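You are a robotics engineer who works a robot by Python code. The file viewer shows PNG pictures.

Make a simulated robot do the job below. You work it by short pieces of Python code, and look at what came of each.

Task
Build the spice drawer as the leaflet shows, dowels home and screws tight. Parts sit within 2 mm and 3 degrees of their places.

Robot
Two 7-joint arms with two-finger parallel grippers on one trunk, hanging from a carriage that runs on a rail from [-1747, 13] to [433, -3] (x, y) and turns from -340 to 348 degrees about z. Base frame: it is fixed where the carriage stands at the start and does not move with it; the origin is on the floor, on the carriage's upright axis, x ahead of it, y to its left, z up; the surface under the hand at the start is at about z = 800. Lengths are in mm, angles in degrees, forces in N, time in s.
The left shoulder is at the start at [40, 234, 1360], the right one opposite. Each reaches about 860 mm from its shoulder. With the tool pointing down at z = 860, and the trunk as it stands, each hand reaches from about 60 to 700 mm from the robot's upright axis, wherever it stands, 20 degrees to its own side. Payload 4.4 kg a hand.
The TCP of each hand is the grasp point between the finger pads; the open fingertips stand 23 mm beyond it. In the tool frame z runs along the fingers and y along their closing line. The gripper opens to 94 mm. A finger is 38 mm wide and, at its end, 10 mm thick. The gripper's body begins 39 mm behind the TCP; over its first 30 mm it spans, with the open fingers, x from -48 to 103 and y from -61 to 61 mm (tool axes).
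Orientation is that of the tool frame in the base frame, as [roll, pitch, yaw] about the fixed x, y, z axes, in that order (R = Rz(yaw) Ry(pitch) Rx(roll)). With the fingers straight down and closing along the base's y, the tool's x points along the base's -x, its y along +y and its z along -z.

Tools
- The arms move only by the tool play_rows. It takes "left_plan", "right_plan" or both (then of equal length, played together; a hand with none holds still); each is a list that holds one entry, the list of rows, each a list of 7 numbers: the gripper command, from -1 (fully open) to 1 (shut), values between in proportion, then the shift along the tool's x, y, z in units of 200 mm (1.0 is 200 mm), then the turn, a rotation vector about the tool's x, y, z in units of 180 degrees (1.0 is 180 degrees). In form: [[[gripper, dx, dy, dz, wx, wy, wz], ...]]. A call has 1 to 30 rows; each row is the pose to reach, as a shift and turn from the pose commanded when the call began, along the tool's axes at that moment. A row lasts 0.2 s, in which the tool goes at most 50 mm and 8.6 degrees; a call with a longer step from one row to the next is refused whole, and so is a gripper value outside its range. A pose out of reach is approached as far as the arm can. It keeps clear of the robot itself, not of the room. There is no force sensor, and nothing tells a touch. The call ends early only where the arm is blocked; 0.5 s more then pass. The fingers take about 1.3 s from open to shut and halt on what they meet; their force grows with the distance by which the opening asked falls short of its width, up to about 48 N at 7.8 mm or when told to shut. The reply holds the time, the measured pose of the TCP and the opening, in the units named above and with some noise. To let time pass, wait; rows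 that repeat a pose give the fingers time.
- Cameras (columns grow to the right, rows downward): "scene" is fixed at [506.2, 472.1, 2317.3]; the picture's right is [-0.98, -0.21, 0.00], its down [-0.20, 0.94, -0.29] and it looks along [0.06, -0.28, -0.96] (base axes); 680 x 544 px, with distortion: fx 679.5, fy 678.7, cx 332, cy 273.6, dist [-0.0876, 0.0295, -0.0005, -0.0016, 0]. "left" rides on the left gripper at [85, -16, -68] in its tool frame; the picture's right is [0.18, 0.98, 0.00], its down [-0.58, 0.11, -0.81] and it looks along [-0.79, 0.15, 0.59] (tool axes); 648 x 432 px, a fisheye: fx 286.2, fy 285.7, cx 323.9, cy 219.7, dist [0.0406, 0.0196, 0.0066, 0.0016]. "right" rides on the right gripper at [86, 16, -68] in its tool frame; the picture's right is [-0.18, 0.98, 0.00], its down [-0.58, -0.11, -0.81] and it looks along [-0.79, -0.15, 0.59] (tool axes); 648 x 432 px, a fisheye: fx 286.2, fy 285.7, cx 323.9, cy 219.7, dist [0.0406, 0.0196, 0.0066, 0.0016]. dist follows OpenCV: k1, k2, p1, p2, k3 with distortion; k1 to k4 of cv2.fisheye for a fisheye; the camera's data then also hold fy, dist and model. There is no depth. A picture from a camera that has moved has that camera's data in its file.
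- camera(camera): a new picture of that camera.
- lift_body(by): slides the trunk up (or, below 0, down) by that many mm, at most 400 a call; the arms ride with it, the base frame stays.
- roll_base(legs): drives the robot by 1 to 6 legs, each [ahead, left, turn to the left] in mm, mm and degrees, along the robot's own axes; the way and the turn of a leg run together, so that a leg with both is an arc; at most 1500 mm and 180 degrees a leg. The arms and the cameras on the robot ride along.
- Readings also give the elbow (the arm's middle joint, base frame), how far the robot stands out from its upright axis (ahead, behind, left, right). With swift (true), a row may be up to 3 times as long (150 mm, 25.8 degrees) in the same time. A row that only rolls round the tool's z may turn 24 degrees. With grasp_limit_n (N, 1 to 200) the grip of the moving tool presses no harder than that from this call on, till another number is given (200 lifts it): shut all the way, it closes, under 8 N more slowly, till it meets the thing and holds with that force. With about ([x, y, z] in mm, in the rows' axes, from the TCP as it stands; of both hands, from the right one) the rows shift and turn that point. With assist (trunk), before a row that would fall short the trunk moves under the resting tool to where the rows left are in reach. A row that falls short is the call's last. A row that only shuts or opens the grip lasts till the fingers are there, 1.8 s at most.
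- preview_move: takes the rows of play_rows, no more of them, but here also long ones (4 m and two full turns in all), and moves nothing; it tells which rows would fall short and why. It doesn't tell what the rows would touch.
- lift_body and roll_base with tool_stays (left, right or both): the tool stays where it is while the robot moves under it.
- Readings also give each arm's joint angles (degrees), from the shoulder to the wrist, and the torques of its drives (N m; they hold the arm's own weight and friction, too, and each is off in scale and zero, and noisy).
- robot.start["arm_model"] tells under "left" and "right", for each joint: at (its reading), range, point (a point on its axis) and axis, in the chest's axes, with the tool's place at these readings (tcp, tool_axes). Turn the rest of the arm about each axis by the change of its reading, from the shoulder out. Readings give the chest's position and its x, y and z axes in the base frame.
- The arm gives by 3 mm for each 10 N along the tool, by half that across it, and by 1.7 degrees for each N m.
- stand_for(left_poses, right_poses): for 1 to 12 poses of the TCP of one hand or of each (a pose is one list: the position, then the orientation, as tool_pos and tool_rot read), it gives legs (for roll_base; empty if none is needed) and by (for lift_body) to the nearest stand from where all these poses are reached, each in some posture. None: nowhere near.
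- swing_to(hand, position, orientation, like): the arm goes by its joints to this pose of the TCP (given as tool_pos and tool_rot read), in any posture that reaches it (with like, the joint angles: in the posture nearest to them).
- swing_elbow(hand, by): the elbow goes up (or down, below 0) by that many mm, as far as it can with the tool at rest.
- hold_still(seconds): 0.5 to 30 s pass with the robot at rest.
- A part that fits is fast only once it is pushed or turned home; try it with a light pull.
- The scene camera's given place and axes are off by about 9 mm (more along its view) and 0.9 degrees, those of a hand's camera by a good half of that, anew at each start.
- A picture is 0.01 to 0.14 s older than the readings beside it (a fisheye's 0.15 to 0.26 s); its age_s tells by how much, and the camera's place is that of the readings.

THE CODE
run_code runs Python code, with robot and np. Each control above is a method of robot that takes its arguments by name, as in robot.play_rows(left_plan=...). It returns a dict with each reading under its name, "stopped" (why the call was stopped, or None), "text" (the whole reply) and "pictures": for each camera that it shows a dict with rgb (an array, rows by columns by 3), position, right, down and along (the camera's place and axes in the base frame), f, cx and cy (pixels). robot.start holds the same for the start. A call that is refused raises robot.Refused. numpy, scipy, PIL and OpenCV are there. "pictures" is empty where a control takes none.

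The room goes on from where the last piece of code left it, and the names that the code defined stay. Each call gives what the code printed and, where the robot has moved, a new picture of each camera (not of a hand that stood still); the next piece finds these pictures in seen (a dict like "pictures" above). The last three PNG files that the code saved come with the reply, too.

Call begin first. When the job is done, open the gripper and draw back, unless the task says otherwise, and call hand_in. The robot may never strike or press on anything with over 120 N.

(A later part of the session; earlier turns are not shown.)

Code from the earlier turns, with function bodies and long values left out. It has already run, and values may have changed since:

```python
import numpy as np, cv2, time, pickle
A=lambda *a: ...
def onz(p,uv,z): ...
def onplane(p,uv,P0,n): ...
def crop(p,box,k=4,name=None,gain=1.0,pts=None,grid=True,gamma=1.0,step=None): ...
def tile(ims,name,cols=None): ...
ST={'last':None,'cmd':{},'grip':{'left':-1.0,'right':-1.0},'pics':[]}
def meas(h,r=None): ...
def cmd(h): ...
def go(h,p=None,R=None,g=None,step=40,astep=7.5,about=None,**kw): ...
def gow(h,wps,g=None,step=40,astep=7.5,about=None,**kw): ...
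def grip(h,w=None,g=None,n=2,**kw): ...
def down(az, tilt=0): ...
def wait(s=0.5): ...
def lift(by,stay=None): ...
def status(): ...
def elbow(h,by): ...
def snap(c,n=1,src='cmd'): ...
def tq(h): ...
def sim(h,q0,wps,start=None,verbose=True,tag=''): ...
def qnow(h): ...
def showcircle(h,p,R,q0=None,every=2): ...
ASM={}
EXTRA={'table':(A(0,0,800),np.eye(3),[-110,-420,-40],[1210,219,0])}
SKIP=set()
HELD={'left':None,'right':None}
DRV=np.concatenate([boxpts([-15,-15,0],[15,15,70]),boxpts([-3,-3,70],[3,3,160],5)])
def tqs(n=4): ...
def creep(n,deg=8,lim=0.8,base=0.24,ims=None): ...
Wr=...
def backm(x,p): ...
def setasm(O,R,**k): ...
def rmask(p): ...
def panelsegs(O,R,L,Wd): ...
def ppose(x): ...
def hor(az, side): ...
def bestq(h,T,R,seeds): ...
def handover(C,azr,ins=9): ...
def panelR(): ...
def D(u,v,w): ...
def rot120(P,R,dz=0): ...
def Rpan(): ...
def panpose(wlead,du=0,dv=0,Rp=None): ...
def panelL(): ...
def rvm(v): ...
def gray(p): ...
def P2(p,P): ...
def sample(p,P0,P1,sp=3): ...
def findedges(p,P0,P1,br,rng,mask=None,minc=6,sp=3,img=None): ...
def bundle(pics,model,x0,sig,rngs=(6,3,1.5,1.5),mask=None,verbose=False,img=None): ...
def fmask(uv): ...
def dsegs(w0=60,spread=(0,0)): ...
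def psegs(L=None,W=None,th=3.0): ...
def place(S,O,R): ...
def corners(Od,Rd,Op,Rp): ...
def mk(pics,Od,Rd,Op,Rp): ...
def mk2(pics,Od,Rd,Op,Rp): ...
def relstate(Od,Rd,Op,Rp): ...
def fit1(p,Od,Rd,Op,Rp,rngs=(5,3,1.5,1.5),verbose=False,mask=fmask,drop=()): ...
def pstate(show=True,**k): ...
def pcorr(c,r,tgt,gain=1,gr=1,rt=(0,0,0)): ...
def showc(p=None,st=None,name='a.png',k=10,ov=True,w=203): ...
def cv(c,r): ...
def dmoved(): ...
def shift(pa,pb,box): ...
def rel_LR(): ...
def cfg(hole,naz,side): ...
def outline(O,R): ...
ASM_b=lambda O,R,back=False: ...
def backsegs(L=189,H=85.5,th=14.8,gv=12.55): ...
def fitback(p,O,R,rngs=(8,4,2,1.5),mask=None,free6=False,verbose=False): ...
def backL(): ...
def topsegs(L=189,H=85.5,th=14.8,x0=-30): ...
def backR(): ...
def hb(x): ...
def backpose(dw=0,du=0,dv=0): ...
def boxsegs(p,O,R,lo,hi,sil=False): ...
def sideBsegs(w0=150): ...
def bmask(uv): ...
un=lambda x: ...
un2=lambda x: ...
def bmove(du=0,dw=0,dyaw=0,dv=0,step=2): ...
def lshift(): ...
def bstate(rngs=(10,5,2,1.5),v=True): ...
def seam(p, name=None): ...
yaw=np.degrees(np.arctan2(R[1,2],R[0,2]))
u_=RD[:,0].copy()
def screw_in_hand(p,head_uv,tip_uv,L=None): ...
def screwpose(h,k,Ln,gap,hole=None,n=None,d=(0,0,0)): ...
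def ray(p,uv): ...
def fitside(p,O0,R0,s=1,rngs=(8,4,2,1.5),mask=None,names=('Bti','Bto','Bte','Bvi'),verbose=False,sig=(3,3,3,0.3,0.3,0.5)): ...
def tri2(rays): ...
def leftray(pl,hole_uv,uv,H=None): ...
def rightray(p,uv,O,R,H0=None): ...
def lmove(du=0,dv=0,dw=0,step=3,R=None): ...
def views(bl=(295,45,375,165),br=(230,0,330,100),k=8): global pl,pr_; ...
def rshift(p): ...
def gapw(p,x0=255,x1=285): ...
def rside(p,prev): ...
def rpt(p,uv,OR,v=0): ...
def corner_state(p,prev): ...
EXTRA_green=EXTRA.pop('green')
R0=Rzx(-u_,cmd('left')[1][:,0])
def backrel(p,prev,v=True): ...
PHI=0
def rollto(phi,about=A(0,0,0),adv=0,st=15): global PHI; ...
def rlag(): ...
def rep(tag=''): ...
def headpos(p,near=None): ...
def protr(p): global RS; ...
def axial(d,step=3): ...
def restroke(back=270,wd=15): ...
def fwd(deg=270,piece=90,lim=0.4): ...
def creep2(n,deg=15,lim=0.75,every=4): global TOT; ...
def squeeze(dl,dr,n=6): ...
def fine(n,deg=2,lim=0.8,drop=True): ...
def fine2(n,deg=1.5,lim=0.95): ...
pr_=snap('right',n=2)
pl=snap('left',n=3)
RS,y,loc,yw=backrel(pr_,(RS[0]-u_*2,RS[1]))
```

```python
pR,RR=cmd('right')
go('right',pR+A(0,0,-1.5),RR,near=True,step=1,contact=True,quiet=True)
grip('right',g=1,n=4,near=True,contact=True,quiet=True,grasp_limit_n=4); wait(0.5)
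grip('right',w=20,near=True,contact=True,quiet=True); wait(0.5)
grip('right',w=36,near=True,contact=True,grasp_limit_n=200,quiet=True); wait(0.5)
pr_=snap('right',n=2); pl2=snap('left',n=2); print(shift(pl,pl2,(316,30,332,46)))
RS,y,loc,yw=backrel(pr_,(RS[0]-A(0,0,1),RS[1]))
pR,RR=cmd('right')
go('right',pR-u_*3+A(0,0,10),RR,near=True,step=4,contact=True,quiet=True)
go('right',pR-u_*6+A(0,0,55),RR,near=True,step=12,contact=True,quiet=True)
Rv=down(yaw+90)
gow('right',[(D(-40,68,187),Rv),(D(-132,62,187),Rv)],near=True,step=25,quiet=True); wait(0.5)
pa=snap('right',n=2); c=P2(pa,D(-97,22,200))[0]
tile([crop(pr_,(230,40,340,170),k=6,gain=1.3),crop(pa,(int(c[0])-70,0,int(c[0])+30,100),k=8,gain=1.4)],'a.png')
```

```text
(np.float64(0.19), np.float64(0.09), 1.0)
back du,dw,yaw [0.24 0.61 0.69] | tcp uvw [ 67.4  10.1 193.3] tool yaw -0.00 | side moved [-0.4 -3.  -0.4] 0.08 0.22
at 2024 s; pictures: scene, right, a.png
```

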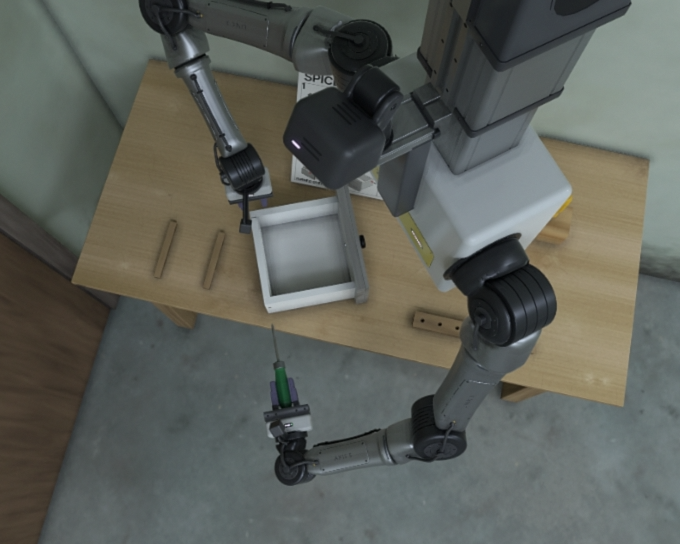

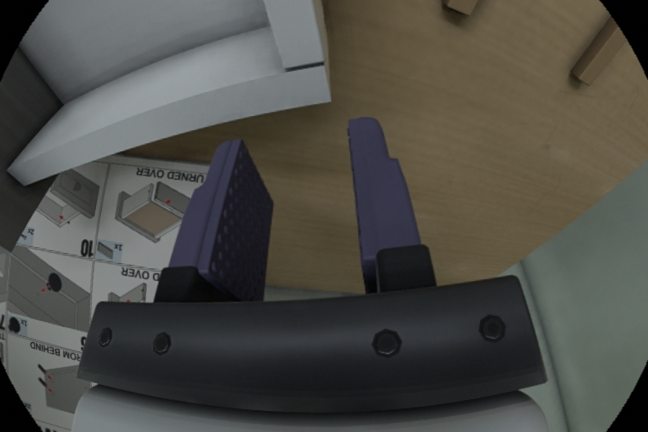

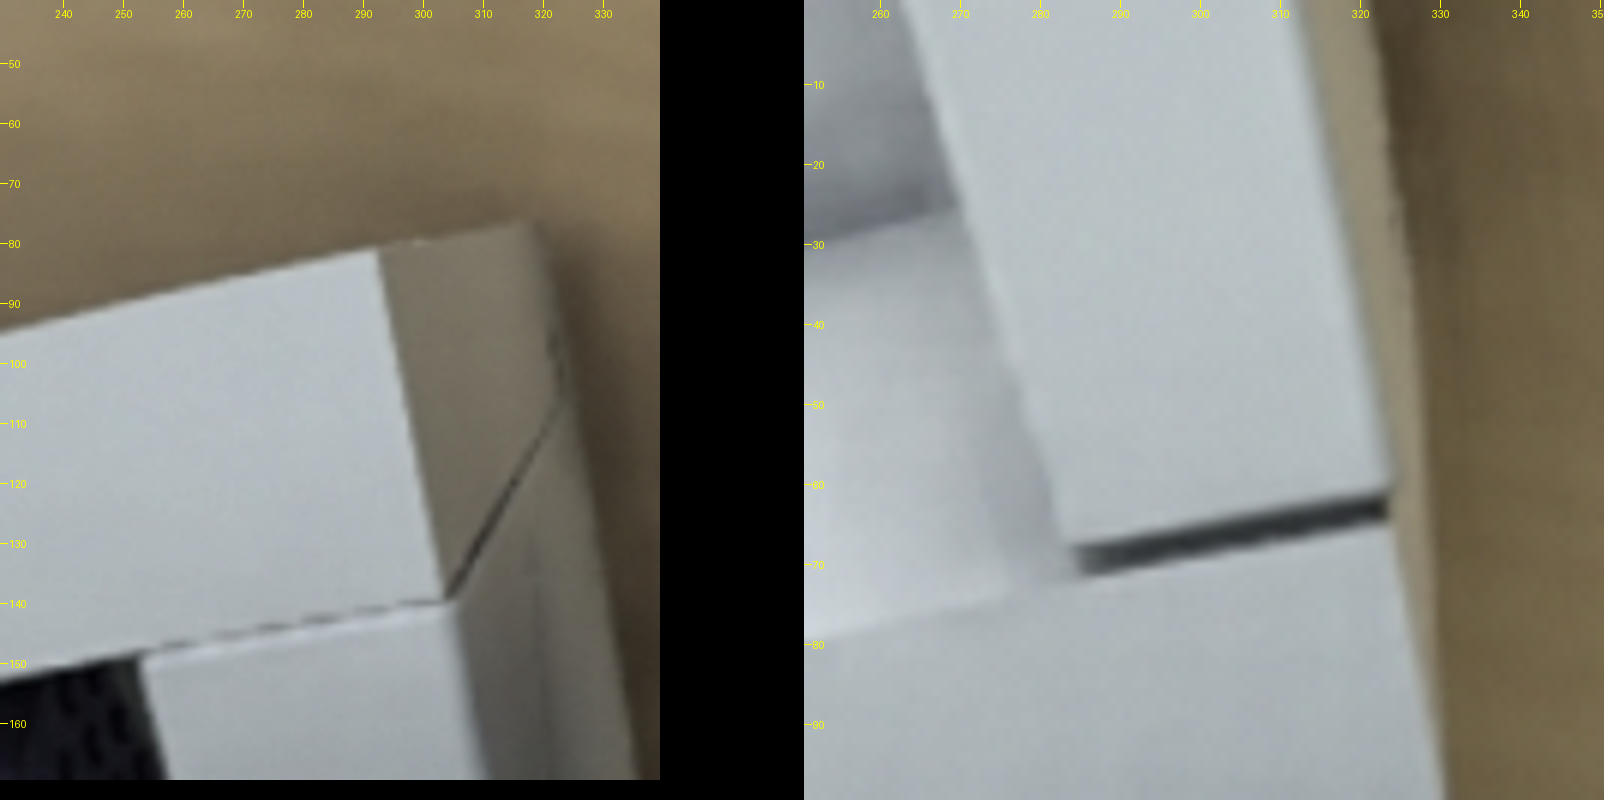

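```python
import inspect
status()
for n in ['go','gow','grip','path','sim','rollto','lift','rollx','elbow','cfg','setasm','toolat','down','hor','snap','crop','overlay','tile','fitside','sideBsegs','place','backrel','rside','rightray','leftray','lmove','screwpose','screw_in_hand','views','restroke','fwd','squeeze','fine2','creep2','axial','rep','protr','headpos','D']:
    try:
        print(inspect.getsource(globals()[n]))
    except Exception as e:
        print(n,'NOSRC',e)
print(Wr)
```

```text
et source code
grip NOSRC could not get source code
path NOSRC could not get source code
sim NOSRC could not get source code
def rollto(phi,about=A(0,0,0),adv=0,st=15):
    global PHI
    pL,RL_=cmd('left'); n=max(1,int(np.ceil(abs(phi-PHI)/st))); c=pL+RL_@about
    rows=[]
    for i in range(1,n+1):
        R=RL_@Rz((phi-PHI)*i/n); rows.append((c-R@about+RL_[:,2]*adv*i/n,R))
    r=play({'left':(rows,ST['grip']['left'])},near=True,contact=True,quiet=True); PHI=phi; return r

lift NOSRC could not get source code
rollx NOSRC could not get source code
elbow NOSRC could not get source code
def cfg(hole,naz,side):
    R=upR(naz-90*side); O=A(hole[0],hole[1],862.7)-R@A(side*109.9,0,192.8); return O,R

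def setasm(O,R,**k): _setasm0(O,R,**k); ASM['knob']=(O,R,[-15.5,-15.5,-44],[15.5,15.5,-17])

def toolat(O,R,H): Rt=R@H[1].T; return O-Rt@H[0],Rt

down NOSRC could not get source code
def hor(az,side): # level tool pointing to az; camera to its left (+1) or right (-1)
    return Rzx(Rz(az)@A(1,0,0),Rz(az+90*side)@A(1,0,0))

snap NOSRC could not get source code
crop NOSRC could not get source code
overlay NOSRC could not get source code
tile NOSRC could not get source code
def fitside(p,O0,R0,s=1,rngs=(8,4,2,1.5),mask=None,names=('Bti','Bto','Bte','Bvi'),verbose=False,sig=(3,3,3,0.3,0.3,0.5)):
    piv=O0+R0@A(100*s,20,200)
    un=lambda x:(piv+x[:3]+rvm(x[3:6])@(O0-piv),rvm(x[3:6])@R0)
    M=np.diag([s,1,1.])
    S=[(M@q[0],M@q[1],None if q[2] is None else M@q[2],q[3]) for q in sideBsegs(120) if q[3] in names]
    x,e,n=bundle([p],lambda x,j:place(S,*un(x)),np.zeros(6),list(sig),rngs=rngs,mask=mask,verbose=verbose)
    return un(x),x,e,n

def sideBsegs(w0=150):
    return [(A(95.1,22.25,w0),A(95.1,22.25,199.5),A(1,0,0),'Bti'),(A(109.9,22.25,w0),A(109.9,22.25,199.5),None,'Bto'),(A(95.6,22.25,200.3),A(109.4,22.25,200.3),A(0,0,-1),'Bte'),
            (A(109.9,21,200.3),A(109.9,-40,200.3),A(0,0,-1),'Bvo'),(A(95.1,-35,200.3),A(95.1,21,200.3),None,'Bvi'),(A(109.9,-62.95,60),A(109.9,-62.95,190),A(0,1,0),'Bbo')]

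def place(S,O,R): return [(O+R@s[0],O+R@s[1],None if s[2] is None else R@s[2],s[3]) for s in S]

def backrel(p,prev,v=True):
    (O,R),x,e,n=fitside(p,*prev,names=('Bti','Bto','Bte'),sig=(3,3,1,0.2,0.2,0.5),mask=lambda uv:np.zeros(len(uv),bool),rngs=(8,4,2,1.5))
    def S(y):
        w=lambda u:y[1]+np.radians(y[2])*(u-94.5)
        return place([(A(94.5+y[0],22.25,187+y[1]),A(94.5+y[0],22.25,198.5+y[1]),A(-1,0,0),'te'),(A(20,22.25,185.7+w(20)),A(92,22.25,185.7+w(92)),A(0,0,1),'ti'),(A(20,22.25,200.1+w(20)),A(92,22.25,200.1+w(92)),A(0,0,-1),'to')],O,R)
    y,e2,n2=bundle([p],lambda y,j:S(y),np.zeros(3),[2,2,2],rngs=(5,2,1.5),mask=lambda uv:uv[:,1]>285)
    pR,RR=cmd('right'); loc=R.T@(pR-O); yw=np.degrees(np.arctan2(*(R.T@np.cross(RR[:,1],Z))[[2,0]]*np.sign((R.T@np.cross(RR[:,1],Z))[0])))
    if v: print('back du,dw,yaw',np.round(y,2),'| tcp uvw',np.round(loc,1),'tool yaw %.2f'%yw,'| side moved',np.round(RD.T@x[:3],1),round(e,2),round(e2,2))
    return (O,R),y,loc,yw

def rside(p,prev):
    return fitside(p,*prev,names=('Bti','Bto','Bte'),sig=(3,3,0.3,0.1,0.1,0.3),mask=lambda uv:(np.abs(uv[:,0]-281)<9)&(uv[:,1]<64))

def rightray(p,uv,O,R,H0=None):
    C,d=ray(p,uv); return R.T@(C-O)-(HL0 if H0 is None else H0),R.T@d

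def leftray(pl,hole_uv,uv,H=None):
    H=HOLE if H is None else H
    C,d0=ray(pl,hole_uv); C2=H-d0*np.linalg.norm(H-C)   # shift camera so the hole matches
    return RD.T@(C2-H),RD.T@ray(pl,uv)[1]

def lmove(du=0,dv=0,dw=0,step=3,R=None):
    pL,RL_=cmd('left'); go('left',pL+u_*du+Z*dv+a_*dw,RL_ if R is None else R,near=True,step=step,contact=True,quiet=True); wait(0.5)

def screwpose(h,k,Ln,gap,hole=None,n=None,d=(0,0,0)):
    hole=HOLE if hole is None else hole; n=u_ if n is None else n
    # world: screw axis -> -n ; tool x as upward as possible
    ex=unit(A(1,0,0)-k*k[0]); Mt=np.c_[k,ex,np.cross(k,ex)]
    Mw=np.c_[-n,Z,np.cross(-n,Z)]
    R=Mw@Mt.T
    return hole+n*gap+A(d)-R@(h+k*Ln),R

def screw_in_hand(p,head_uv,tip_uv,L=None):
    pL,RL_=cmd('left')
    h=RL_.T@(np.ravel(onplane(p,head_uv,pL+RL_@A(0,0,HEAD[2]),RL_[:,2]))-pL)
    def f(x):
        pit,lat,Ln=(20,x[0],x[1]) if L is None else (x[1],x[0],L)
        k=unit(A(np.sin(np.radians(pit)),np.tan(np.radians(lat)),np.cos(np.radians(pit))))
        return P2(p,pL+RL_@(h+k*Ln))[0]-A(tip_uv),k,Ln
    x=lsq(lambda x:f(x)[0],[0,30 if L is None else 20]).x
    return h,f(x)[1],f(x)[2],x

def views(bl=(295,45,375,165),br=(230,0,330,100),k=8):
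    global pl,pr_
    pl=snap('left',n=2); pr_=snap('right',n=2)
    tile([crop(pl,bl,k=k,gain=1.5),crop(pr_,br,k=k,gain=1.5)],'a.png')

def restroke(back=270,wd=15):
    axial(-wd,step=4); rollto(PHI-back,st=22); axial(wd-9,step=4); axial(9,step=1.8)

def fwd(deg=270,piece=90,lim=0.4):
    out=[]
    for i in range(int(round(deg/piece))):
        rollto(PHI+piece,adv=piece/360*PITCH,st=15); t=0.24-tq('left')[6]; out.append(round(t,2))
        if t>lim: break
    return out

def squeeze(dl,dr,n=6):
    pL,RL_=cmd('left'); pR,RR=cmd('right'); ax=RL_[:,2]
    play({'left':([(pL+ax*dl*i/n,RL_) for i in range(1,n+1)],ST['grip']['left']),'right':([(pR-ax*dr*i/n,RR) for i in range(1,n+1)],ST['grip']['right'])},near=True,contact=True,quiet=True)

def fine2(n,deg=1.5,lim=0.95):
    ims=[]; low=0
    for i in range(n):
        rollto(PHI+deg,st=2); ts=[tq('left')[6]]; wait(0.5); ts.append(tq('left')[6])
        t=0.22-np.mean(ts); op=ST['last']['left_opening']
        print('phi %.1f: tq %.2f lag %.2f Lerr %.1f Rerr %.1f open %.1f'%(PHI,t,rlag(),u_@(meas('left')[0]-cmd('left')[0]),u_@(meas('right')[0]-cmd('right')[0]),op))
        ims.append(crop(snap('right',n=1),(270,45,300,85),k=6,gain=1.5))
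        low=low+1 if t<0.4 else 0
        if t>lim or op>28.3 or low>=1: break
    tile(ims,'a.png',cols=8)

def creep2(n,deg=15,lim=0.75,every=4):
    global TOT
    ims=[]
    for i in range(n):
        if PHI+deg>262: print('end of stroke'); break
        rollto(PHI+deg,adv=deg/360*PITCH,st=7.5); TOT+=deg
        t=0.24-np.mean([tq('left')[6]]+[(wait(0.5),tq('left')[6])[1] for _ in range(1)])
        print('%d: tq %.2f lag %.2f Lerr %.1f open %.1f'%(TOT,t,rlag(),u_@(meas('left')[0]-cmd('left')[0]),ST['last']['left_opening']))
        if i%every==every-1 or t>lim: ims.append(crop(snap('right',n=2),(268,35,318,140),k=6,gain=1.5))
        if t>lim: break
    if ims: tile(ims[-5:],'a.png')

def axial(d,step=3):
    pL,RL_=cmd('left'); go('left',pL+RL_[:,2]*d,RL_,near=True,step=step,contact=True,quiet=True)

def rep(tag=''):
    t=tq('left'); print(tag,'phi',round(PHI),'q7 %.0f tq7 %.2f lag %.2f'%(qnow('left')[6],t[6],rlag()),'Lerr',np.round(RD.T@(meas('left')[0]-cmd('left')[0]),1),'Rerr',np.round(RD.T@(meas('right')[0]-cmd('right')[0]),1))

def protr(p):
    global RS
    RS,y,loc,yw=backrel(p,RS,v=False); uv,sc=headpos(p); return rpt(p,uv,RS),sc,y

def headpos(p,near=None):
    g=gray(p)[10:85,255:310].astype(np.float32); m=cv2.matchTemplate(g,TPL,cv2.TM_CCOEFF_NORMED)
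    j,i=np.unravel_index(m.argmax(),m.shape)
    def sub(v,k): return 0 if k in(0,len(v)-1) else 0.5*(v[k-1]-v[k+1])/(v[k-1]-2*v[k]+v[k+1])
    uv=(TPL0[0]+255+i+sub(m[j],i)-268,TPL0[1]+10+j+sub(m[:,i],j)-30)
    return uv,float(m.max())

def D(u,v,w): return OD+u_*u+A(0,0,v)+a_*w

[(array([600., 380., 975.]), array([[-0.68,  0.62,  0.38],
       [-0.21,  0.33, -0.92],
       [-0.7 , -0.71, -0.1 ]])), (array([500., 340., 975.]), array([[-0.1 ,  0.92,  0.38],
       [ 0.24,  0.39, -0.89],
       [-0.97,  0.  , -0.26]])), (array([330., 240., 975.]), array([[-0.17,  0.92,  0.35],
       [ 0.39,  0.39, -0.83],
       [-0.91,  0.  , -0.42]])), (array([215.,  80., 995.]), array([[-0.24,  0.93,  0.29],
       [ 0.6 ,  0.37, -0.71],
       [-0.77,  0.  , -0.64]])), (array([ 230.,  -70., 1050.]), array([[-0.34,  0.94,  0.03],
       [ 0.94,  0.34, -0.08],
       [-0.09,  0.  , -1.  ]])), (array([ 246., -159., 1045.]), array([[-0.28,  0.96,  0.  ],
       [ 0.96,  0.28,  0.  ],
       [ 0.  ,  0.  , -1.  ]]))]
at 2024 s; pictures: none, as the robot has not moved
```

```python
status()
print(list(EXTRA.keys()),list(ASM.keys()),SKIP,list(HELD.keys()))
print(ST['grip'],PHI,np.round(R0,2),np.round(cmd('left')[1],2))
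```

```text
left phi 225 q7 -113 tq7 0.21 lag -0.45 Lerr [ 2.7 -1.2 -0. ] Rerr [ 0.  -1.6 -0.4]
   elbow [340.5, 374.1, 1008.6] tq [12.26, 3.63, 5.61, 7.24, 0.81, 0.32, 0.21]
right phi 225 q7 -113 tq7 0.21 lag -0.45 Lerr [ 2.7 -1.2 -0. ] Rerr [ 0.  -1.6 -0.4]
   elbow [972.7, -242.4, 1288.7] tq [10.78, -2.55, 3.35, 4.11, 0.39, -0.25, -0.27]
robot [430.6, -2.7, 40.0] chest [429.2, -3.5, 1341.8]
['table', 'yellow', 'block', 'leaflet', 'rack', 'screws', 'batten'] ['front', 'sideA', 'sideB', 'back', 'bottom', 'knob'] set() ['left', 'right']
{'left': 1, 'right': 0.23404255319148937} 225 [[-0.65  0.65  0.4 ]
 [-0.28  0.28 -0.92]
 [-0.7  -0.71 -0.  ]] [[ 0.   -0.92  0.4 ]
 [ 0.   -0.4  -0.92]
 [ 1.    0.   -0.  ]]
at 2024 s; pictures: none, as the robot has not moved
```

```python
print({k:(None if v is None else np.shape(v)) for k,v in HELD.items()})
pL,RL_=cmd('left'); print(np.round(pL,1),np.round(qnow('left')))
print(np.round(np.array(DRV)[[0,-1]],1))
axial(-25,step=12)
rollto(0,st=22)
pL,RL_=cmd('left'); print(np.round(pL,1),np.round(qnow('left')))
r=sim('left',qnow('left'),[(A(pL[0],pL[1],965),RL_)])
```

```text
{'left': (180, 3), 'right': None}
[660.3 353.1 851.8] [  18.   20.  -33.   58.  -62.   91. -113.]
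[[-15. -15.   0.]
 [  3.   3. 160.]]
[650.4 376.  851.8] [ 30.  30. -64.  55. -34.  82. 100.]
 left [650. 376. 965.] q [31, 42, -62, 83, -32, 71, 114] elb [ 289.  484. 1095.] clr 179 cam/table e 0 mg 39
at 2027 s; pictures: scene, left
```

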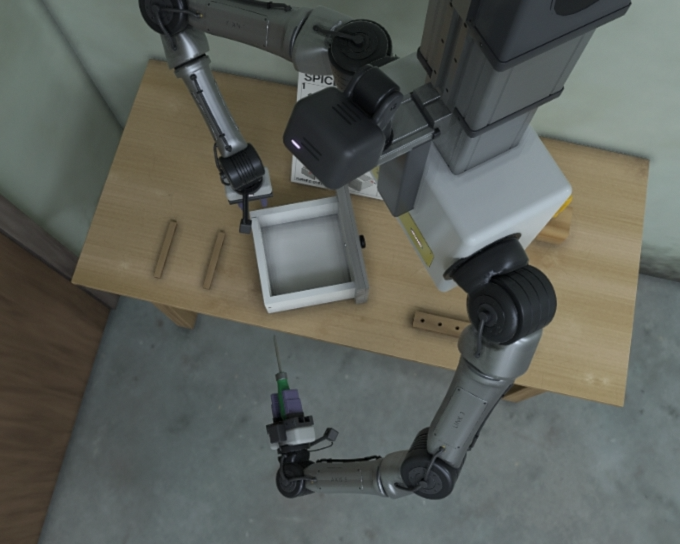

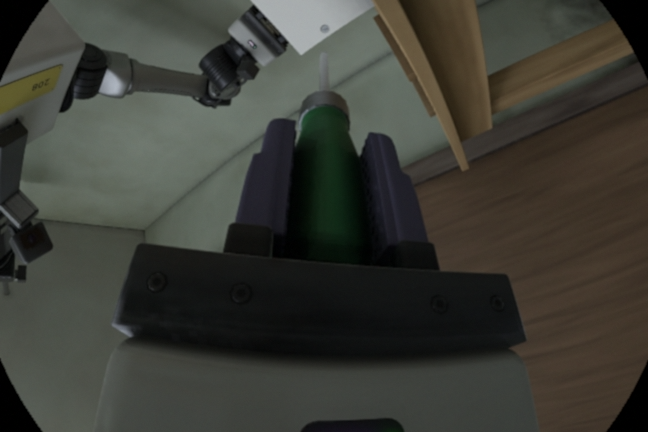

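```python
lift(68)
status()
pL,RL_=cmd('left'); print(np.round(pL,1))
W=[(A(pL[0],pL[1],965),RL_),(A(590,400,965),Wr[0][1]),Wr[1],Wr[2],Wr[3],Wr[4],Wr[5]]
r=sim('left',qnow('left'),W)
```

```text
chest [428.5, -3.8, 1407.9] None
left phi 0 q7 100 tq7 0.30 lag 0.00 Lerr [0. 0. 0.] Rerr [0. 0. 0.]
   elbow [342.2, 440.3, 1120.3] tq [13.69, 5.51, 7.41, 4.87, 0.71, 0.42, 0.3]
right phi 0 q7 100 tq7 0.30 lag 0.00 Lerr [0. 0. 0.] Rerr [0. 0. 0.]
   elbow [973.0, -243.2, 1355.4] tq [11.36, -1.42, 3.55, 3.59, 0.28, -0.28, -0.3]
robot [430.6, -2.7, 40.0] chest [428.5, -3.8, 1407.9]
[649.2 377.8 918.6]
 left [649. 378. 965.] q [29, 35, -62, 68, -34, 77, 107] elb [ 314.  460. 1135.] clr 202 cam/table e 0 mg 38
 left [590. 400. 965.] q [27, 44, -63, 75, -36, 76, 106] elb [ 263.  479. 1159.] clr 217 cam/table e 0 mg 38
 left [500. 340. 975.] q [11, 57, -55, 100, -48, 61, 66] elb [ 162.  470. 1190.] clr 205 cam/table e 0 mg 42
 left [330. 240. 975.] q [-12, 75, -61, 120, -53, 37, 51] elb [  72.  466. 1285.] clr 143 cam/table e 0 mg 24
 left [215.  80. 995.] q [-55, 69, -49, 133, -137, 18, 105] elb [  -0.  388. 1302.] clr 128 cam/table e 0 mg 11
 left [ 230.  -70. 1050.] q [-65, 38, -44, 141, -163, 68, 113] elb [ -36.  189. 1259.] clr 184 cam/table e 123 mg 1
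 left [ 246. -159. 1045.] q [-65, 28, -50, 129, -163, 61, 103] elb [ -23.  125. 1248.] clr 122 body/leaflet e 158 mg 1
at 2029 s; pictures: scene, right, left
```

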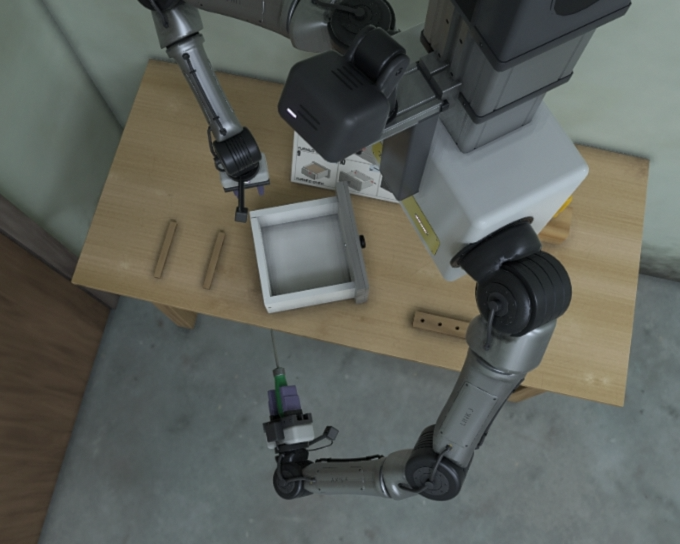

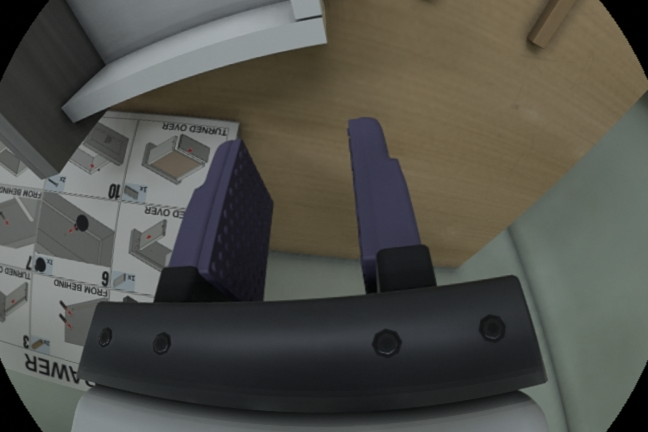

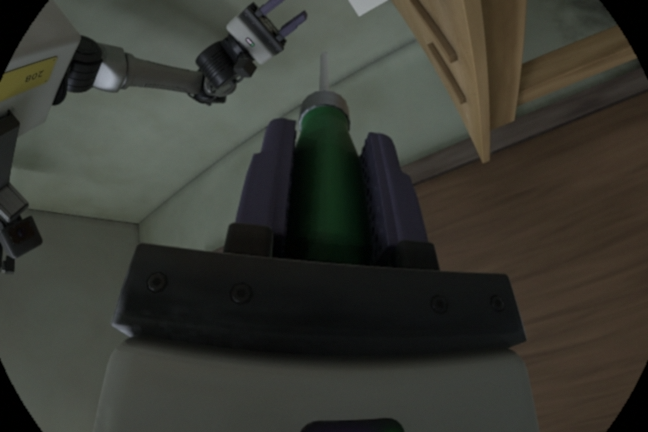

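```python
print('end'); showcircle('left',*Wr[5])
print('w3'); showcircle('left',*Wr[3])
print('w1'); showcircle('left',*Wr[1])
```

```text
end
w3
   [-33, 73, -75, 133, -162, 14, 134] [  31.  425. 1287.] 147 cam/table mg 2
   [-43, 72, -63, 133, -150, 15, 120] [  18.  410. 1294.] 147 cam/table mg 11
   [-54, 70, -51, 133, -138, 18, 107] [   2.  392. 1301.] 147 cam/table mg 11
   [-64, 66, -38, 133, -128, 22, 94] [ -16.  364. 1310.] 147 cam/table mg 2
w1
   [73, 50, -145, 100, 14, 48, 17] [ 315.  564. 1309.] 205 cam/table mg 2
   [67, 54, -134, 100, 3, 47, 26] [ 283.  559. 1295.] 205 cam/table mg 13
   [57, 58, -120, 100, -9, 48, 36] [ 250.  548. 1276.] 205 cam/table mg 27
   [46, 60, -104, 100, -20, 50, 45] [ 222.  534. 1256.] 205 cam/table mg 43
   [34, 61, -88, 100, -30, 52, 53] [ 198.  517. 1236.] 205 cam/table mg 44
   [22, 60, -71, 100, -39, 56, 60] [ 178.  496. 1214.] 205 cam/table mg 44
   [10, 57, -55, 100, -48, 62, 66] [ 161.  469. 1189.] 205 cam/table mg 44
   [0, 51, -39, 100, -57, 69, 72] [ 148.  432. 1158.] 205 cam/table mg 44
   [-7, 43, -24, 100, -67, 79, 78] [ 146.  385. 1123.] 205 cam/table mg 36
   [-11, 32, -10, 100, -76, 91, 82] [ 159.  330. 1088.] 205 cam/table mg 24
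   [-12, 20, 2, 100, -86, 105, 84] [ 192.  273. 1058.] 182 elbow/table mg 10
at 2029 s; pictures: none, as the robot has not moved
```

```python
for q1 in ([57,58,-120,100,-9,48,36],[46,60,-104,100,-20,50,45],[34,61,-88,100,-30,52,53]):
    print(q1)
    r=sim('left',np.array(q1,float),[Wr[2],Wr[3],Wr[4],Wr[5],(A(245,-155,960),Wr[5][1])],start=Wr[1])
```

```text
[57, 58, -120, 100, -9, 48, 36]
 left [330. 240. 975.] q [47, 73, -130, 120, -21, 26, 24] elb [ 145.  524. 1305.] clr 143 cam/table e 0 mg 17
 left [215.  80. 995.] q [13, 70, -128, 133, -39, -17, 18] elb [ 100.  474. 1255.] clr 128 cam/table e 0 mg 11
 left [ 230.  -70. 1050.] q [-21, 27, -120, 134, -35, -111, -6] elb [ 107.  224. 1091.] clr 184 cam/table e 0 mg 3
 left [ 246. -159. 1045.] q [-30, 14, -115, 118, -37, -114, -12] elb [ 117.  120. 1095.] clr 122 body/leaflet e 0 mg 1
 left [ 245. -155.  960.] q [-26, 16, -110, 109, -31, -102, -8] elb [ 128.  148. 1083.] clr 87 body/leaflet e 0 mg 7
[46, 60, -104, 100, -20, 50, 45]
 left [330. 240. 975.] q [34, 76, -114, 120, -32, 28, 34] elb [ 123.  510. 1301.] clr 143 cam/table e 0 mg 24
 left [215.  80. 995.] q [20, 68, -136, 133, -46, -20, 26] elb [ 117.  482. 1247.] clr 128 cam/table e 0 mg 11
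 left [ 230.  -70. 1050.] q [-17, 25, -125, 134, -32, -114, -1] elb [ 133.  227. 1077.] clr 184 cam/table e 0 mg 1
 left [ 246. -159. 1045.] q [-30, 14, -115, 118, -37, -114, -12] elb [ 117.  120. 1095.] clr 122 body/leaflet e 0 mg 1
 left [ 245. -155.  960.] q [-26, 16, -110, 109, -31, -102, -8] elb [ 128.  148. 1083.] clr 87 body/leaflet e 0 mg 7
[34, 61, -88, 100, -30, 52, 53]
 left [330. 240. 975.] q [19, 77, -97, 120, -40, 31, 41] elb [ 105.  497. 1297.] clr 143 cam/table e 0 mg 24
 left [215.  80. 995.] q [-45, 72, -61, 133, -148, 15, 118] elb [  16.  408. 1295.] clr 128 cam/table e 0 mg 11
 left [ 230.  -70. 1050.] q [-65, 38, -44, 141, -163, 68, 113] elb [ -36.  189. 1259.] clr 184 cam/table e 123 mg 1
 left [ 246. -159. 1045.] q [-65, 28, -50, 129, -163, 61, 103] elb [ -23.  125. 1248.] clr 122 body/leaflet e 158 mg 1
 left [ 245. -155.  960.] q [-65, 22, -44, 115, -163, 46, 92] elb [ -10.   93. 1240.] clr 87 body/leaflet e 147 mg 1
at 2029 s; pictures: none, as the robot has not moved
```

```python
gow('left',W[:3],quiet=True)
print(np.round(qnow('left')),ST['last']['left_elbow'])
e=ST['last']['left_elbow'][2]
elbow('left',int(1270-e))
print(np.round(qnow('left')),ST['last']['left_elbow'])
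r=sim('left',qnow('left'),[Wr[2],Wr[3],Wr[4],Wr[5]])
```

```text
[ 11.  57. -56. 100. -47.  61.  66.] [161.1, 471.3, 1192.0]
left phi 0 q7 41 tq7 0.32 lag -0.31 Lerr [-0.5  2.2  0.2] Rerr [-0.7  0.9 -0.3]
  elbow [232.8, 540.3, 1267.7] None
[  52.   60. -112.  100.  -15.   48.   41.] [232.8, 540.3, 1267.7]
 left [330. 240. 975.] q [40, 75, -121, 120, -27, 27, 29] elb [ 134.  517. 1303.] clr 143 cam/table e 0 mg 24
 left [215.  80. 995.] q [15, 69, -131, 133, -43, -18, 22] elb [ 108.  477. 1252.] clr 128 cam/table e 0 mg 11
 left [ 230.  -70. 1050.] q [-19, 26, -122, 133, -34, -112, -4] elb [ 119.  226. 1087.] clr 184 cam/table e 0 mg 3
 left [ 246. -159. 1045.] q [-30, 13, -115, 117, -36, -114, -11] elb [ 121.  122. 1095.] clr 122 body/leaflet e 0 mg 1
at 2033 s; pictures: scene, left
```

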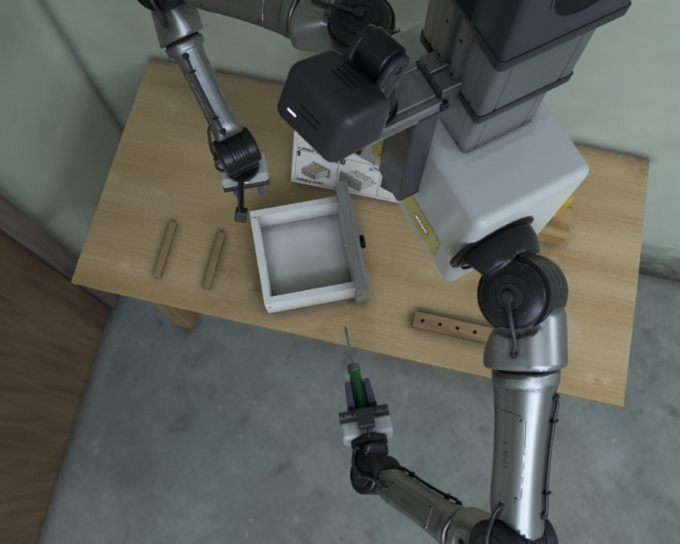

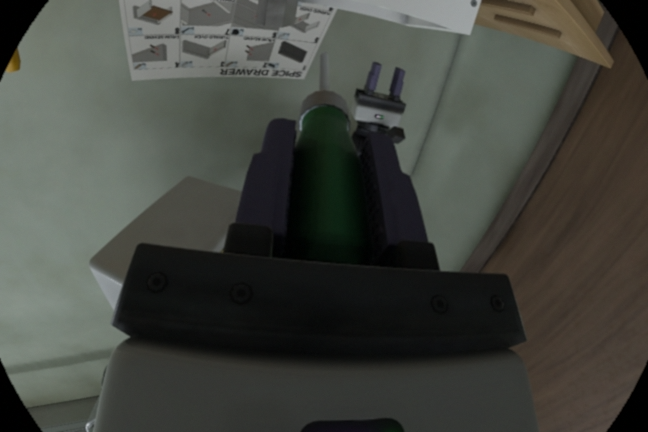

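```python
for w in (Wr[2],Wr[3]):
    r=go('left',*w,quiet=True); print(np.round(qnow('left')),ST['last']['left_elbow'],np.round(meas('left')[0]-cmd('left')[0],1))
r=sim('left',qnow('left'),[Wr[4],Wr[5]])
```

```text
[  39.   75. -120.  120.  -29.   27.   31.] [132.0, 518.1, 1303.5] [ 1.4 -2.6  0.3]
[  12.   70. -128.  134.  -39.  -18.   17.] [102.4, 476.5, 1256.4] [ 1.  -0.5  3. ]
 left [ 230.  -70. 1050.] q [-22, 27, -119, 133, -35, -110, -6] elb [ 107.  225. 1095.] clr 188 cam/table e 0 mg 3
 left [ 246. -159. 1045.] q [-30, 14, -115, 117, -36, -114, -11] elb [ 121.  122. 1095.] clr 122 body/leaflet e 0 mg 1
at 2036 s; pictures: scene, left
```

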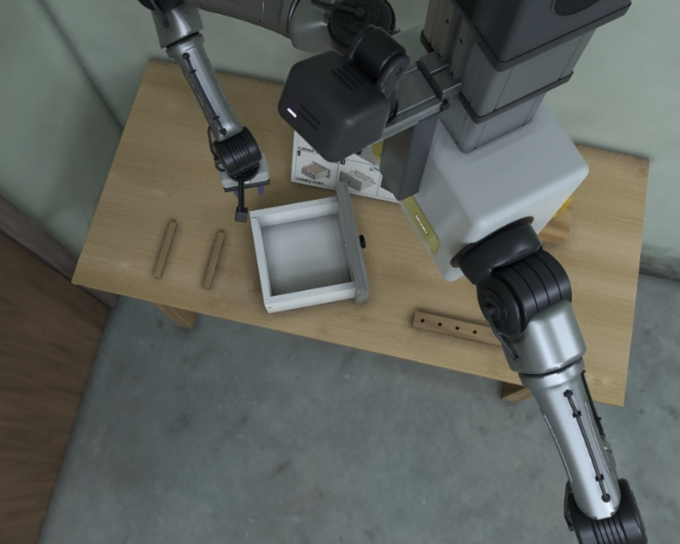

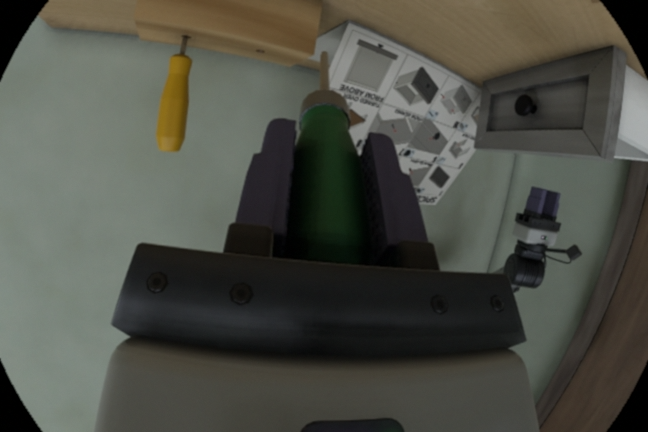

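```python
for w in (Wr[4],Wr[5]):
    r=go('left',*w,quiet=True); print(np.round(qnow('left')),ST['last']['left_elbow'],np.round(meas('left')[0]-cmd('left')[0],1),np.round(cmd('left')[0],1))
wait(0.5)
pl=snap('left',n=2)
print(P2(pl,A(244.6,-155.4,870)))
crop(pl,(270,0,380,110),k=8,name='a.png',gain=1.5)
```

```text
[ -26.   29. -115.  134.  -38. -108.  -10.] [85.1, 216.9, 1110.5] [-0.1 -1.2  2.6] [ 230.  -70. 1050.]
[ -44.   18. -101.  118.  -48. -105.  -24.] [58.3, 101.4, 1149.8] [0.3 0.4 2.4] [ 246. -159. 1045.]
[[324.05  37.5 ]]
at 2039 s; pictures: scene, left, a.png
```

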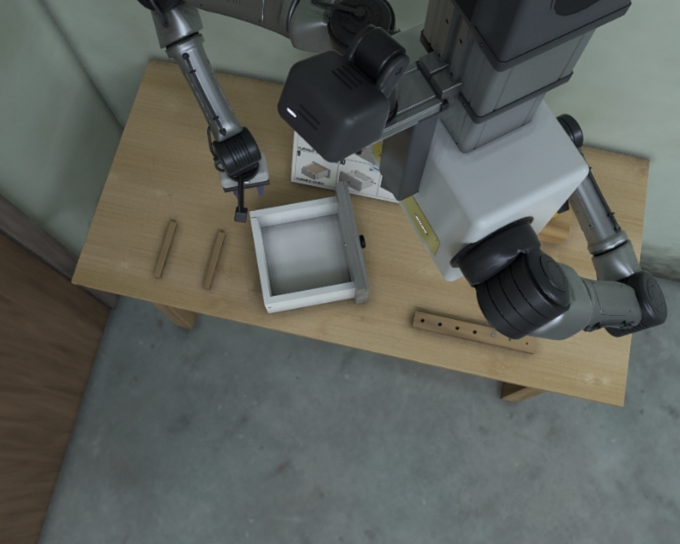

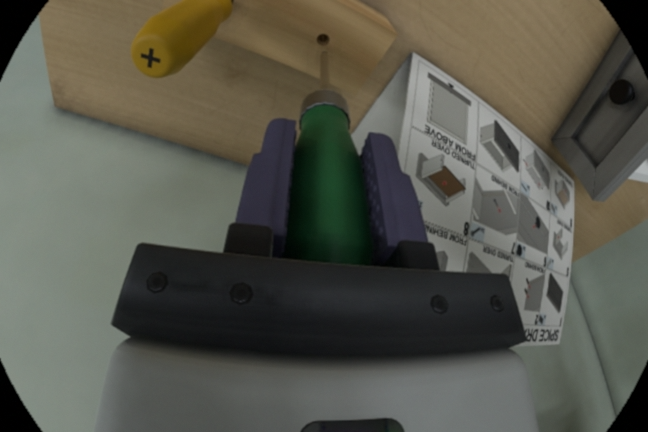

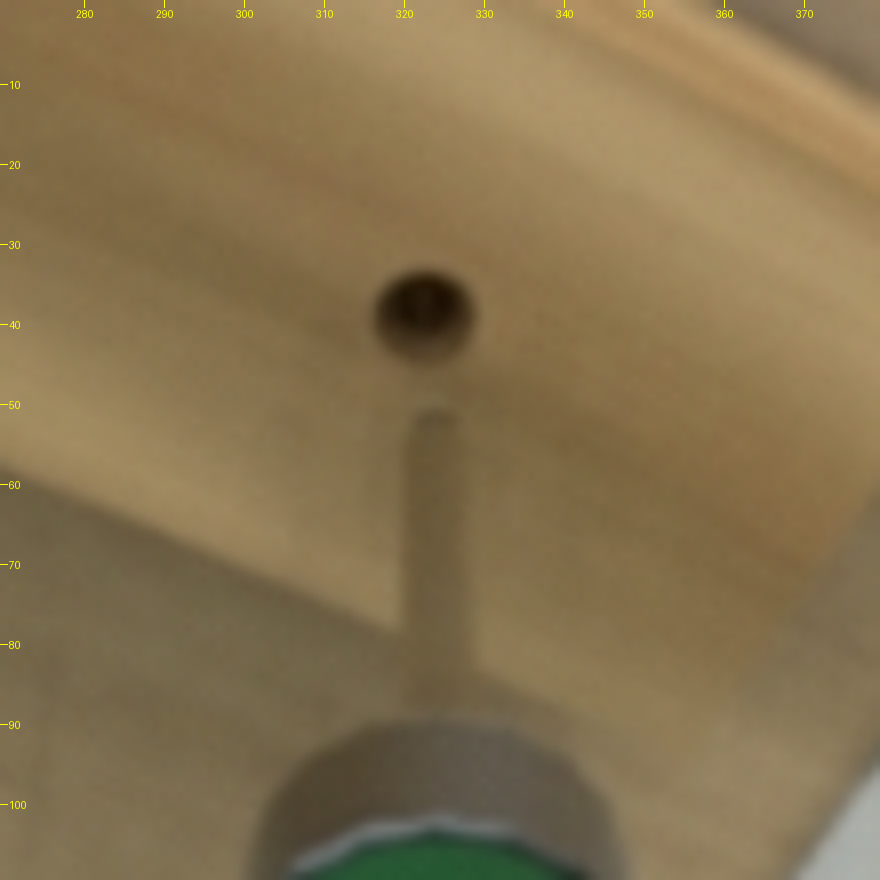

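```python
pL,RL_=cmd('left')
tipw=np.ravel(onplane(pl,(324,51.5),pL+RL_[:,2]*150,RL_[:,2])); TIP=RL_.T@(tipw-pL)
hw=np.ravel(onz(pl,(322.6,39.2),870)); print(np.round(TIP,1),np.round(tipw,1),np.round(hw,1))
go('left',A(pL[0]+hw[0]-tipw[0],pL[1]+hw[1]-tipw[1],1025),RL_,near=True,step=8,quiet=True); wait(0.5)
pl=snap('left',n=2); print(np.round(meas('left')[0]-cmd('left')[0],1),np.round(cmd('left')[0],1))
crop(pl,(290,15,360,85),k=10,name='a.png',gain=1.5)
```

```text
[  0.6   0.2 150. ] [ 246.  -158.4  895. ] [ 244.2 -157.3  870. ]
[ 0.4 -0.1  2.9] [ 244.2 -157.9 1025. ]
at 2041 s; pictures: scene, left, a.png
```

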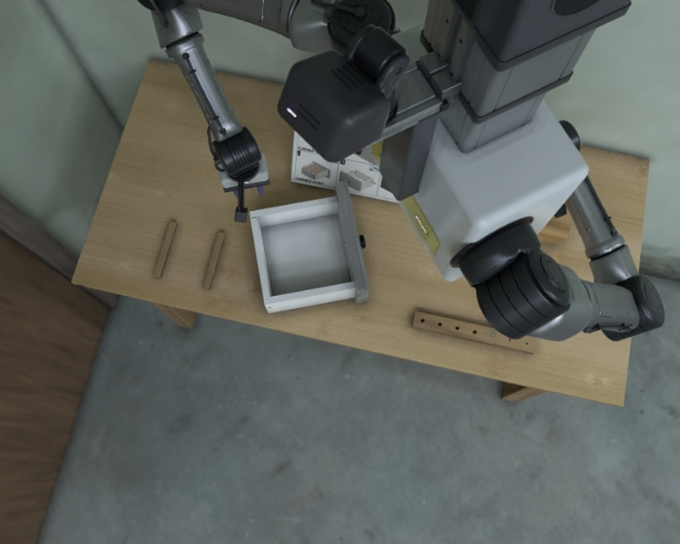

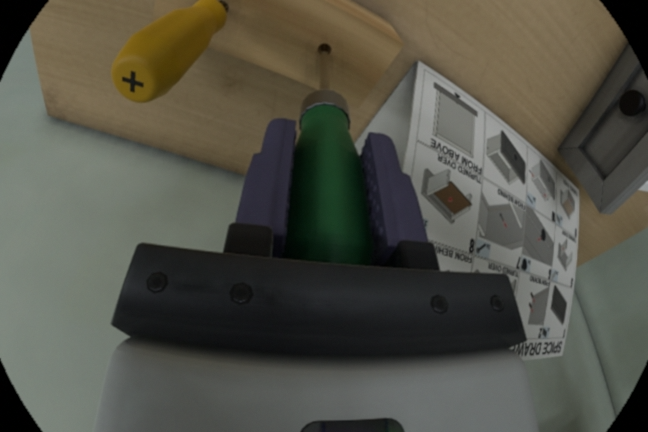

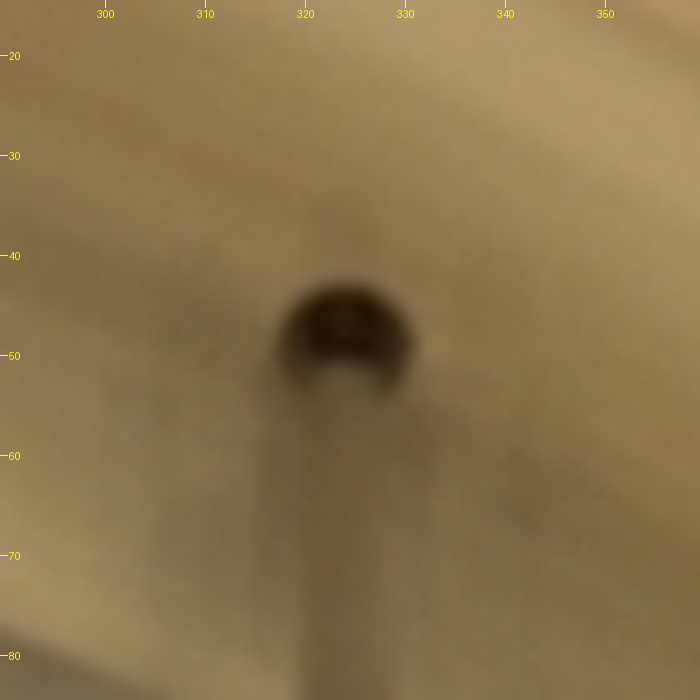

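```python
pL,RL_=cmd('left')
for z in (1012,995,975,965,962,960):
    go('left',A(pL[0],pL[1],z),RL_,near=True,step=5,contact=True,quiet=True); wait(0.5)
    e=meas('left')[0]-cmd('left')[0]; print(z,np.round(e,1),np.round(tq('left'),2))
    if e[2]>4.8: break
pl=snap('left',n=1); crop(pl,(270,30,380,140),k=6,name='a.png',gain=1.5)
```

```text
1012 [ 0.4 -0.   2.6] [-16.25  -1.72  -4.45   6.73  -0.24  -0.28   0.23]
995 [ 0.6 -0.4  4.4] [-16.65  -1.76  -4.47   6.49  -0.23  -0.23   0.2 ]
975 [-0.6  0.5  2.2] [-16.18  -1.23  -4.18   6.71  -0.26  -0.22   0.28]
965 [ 0.3 -2.2  2.2] [-16.22  -1.66  -4.02   6.78  -0.3   -0.2    0.25]
962 [ 0.4 -0.3  2.2] [-16.44  -1.5   -3.85   6.34  -0.27  -0.23   0.25]
960 [-1.4 -0.8  3. ] [-16.01  -1.5   -3.99   6.61  -0.22  -0.17   0.21]
at 2049 s; pictures: scene, left, a.png
```

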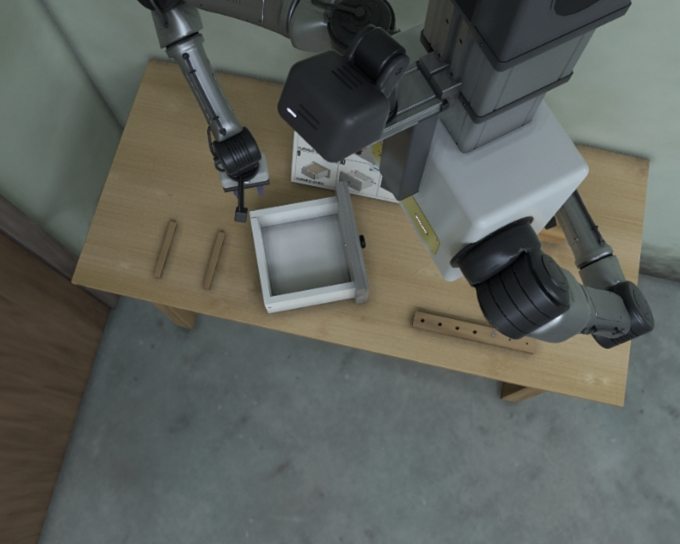

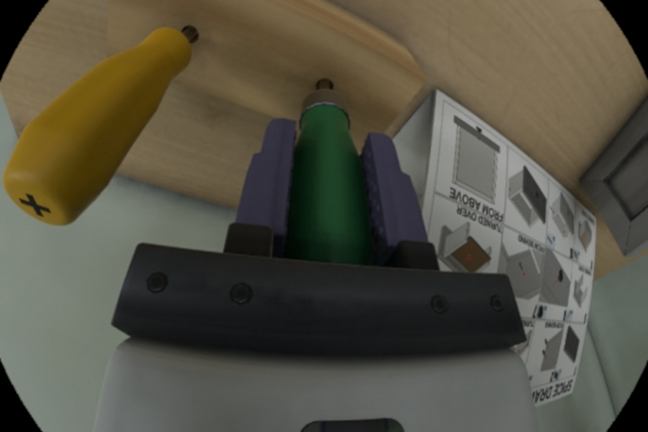

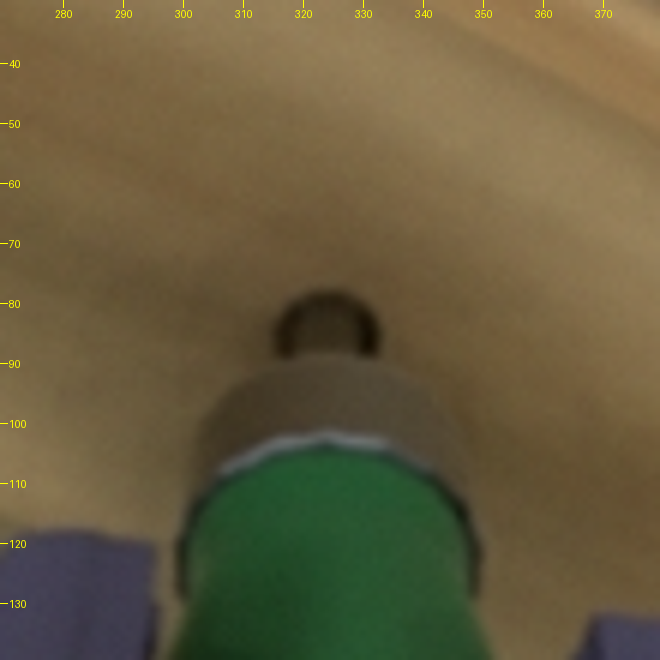

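```python
for z in (958,956,954,952,950):
    go('left',A(pL[0],pL[1],z),RL_,near=True,step=5,contact=True,quiet=True); wait(0.5)
    e=meas('left')[0]-cmd('left')[0]; t=tq('left'); print(z,np.round(e,1),np.round(t,2))
    if e[2]>4.8 or t[3]<5.6: break
```

```text
958 [-0.5 -0.1  2.6] [-15.94  -1.73  -4.2    6.37  -0.29  -0.23   0.2 ]
956 [-0.2 -1.3  2.6] [-16.41  -1.54  -4.06   6.59  -0.19  -0.24   0.23]
954 [ 0.  -0.9  2.8] [-15.71  -1.19  -3.91   6.34  -0.28  -0.19   0.24]
952 [-0.2 -1.1  4.7] [-14.52  -0.83  -3.06   4.99  -0.13  -0.05   0.22]
at 2053 s; pictures: scene, left
```

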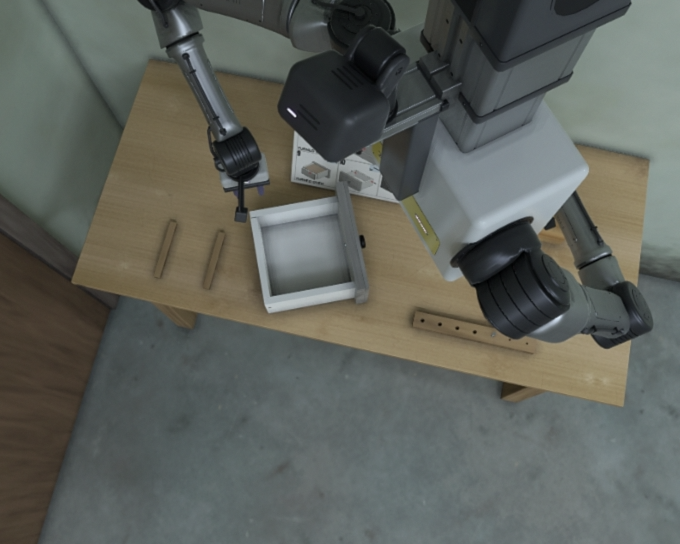

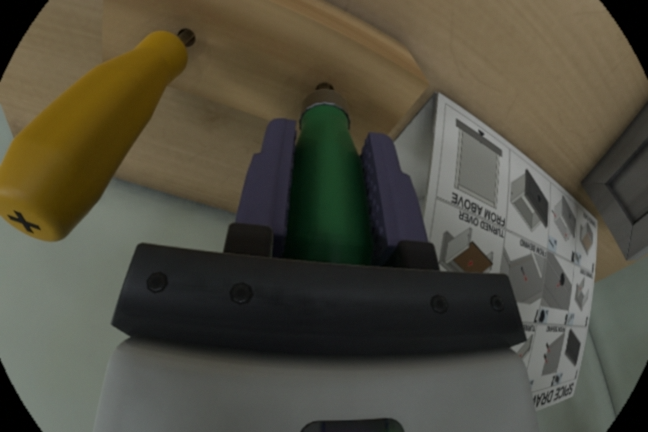

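```python
go('left',A(pL[0],pL[1],954),RL_,near=True,step=5,contact=True,quiet=True); wait(0.5)
DRVPOSE=(cmd('left')[0].copy(),cmd('left')[1].copy()); DRVQ=qnow('left').copy()
grip('left',g=1,grasp_limit_n=4); wait(0.5)
grip('left',w=31); grip('left',w=40); grip('left',w=52,grasp_limit_n=200)
HELD['left']=None
p1=snap('left',n=1)
go('left',A(pL[0],pL[1],1030),RL_,near=True,step=12,contact=True,quiet=True); wait(0.5)
EXTRA['green']=EXTRA_green
p2=snap('left',n=1); tile([crop(p1,(200,20,450,280),k=3,gain=1.4),crop(p2,(200,0,450,260),k=3,gain=1.4)],'a.png')
print(np.round(qnow('left')))
```

```text
left phi 0 q7 -19 tq7 0.24 lag 0.00 Lerr [-0.6  2.8 -0.4] Rerr [-0.9  1.  -0.6]
left phi 0 q7 -19 tq7 0.24 lag -0.10 Lerr [-0.6  2.8 -0.4] Rerr [-0.8  1.  -0.6]
left phi 0 q7 -19 tq7 0.26 lag -0.10 Lerr [-0.6  2.8 -0.4] Rerr [-0.8  1.  -0.6]
left phi 0 q7 -19 tq7 0.22 lag -0.10 Lerr [-0.6  2.8 -0.4] Rerr [-0.8  0.9 -0.6]
[ -44.   19.  -99.  116.  -47. -102.  -24.]
at 2061 s; pictures: scene, left, a.png
```

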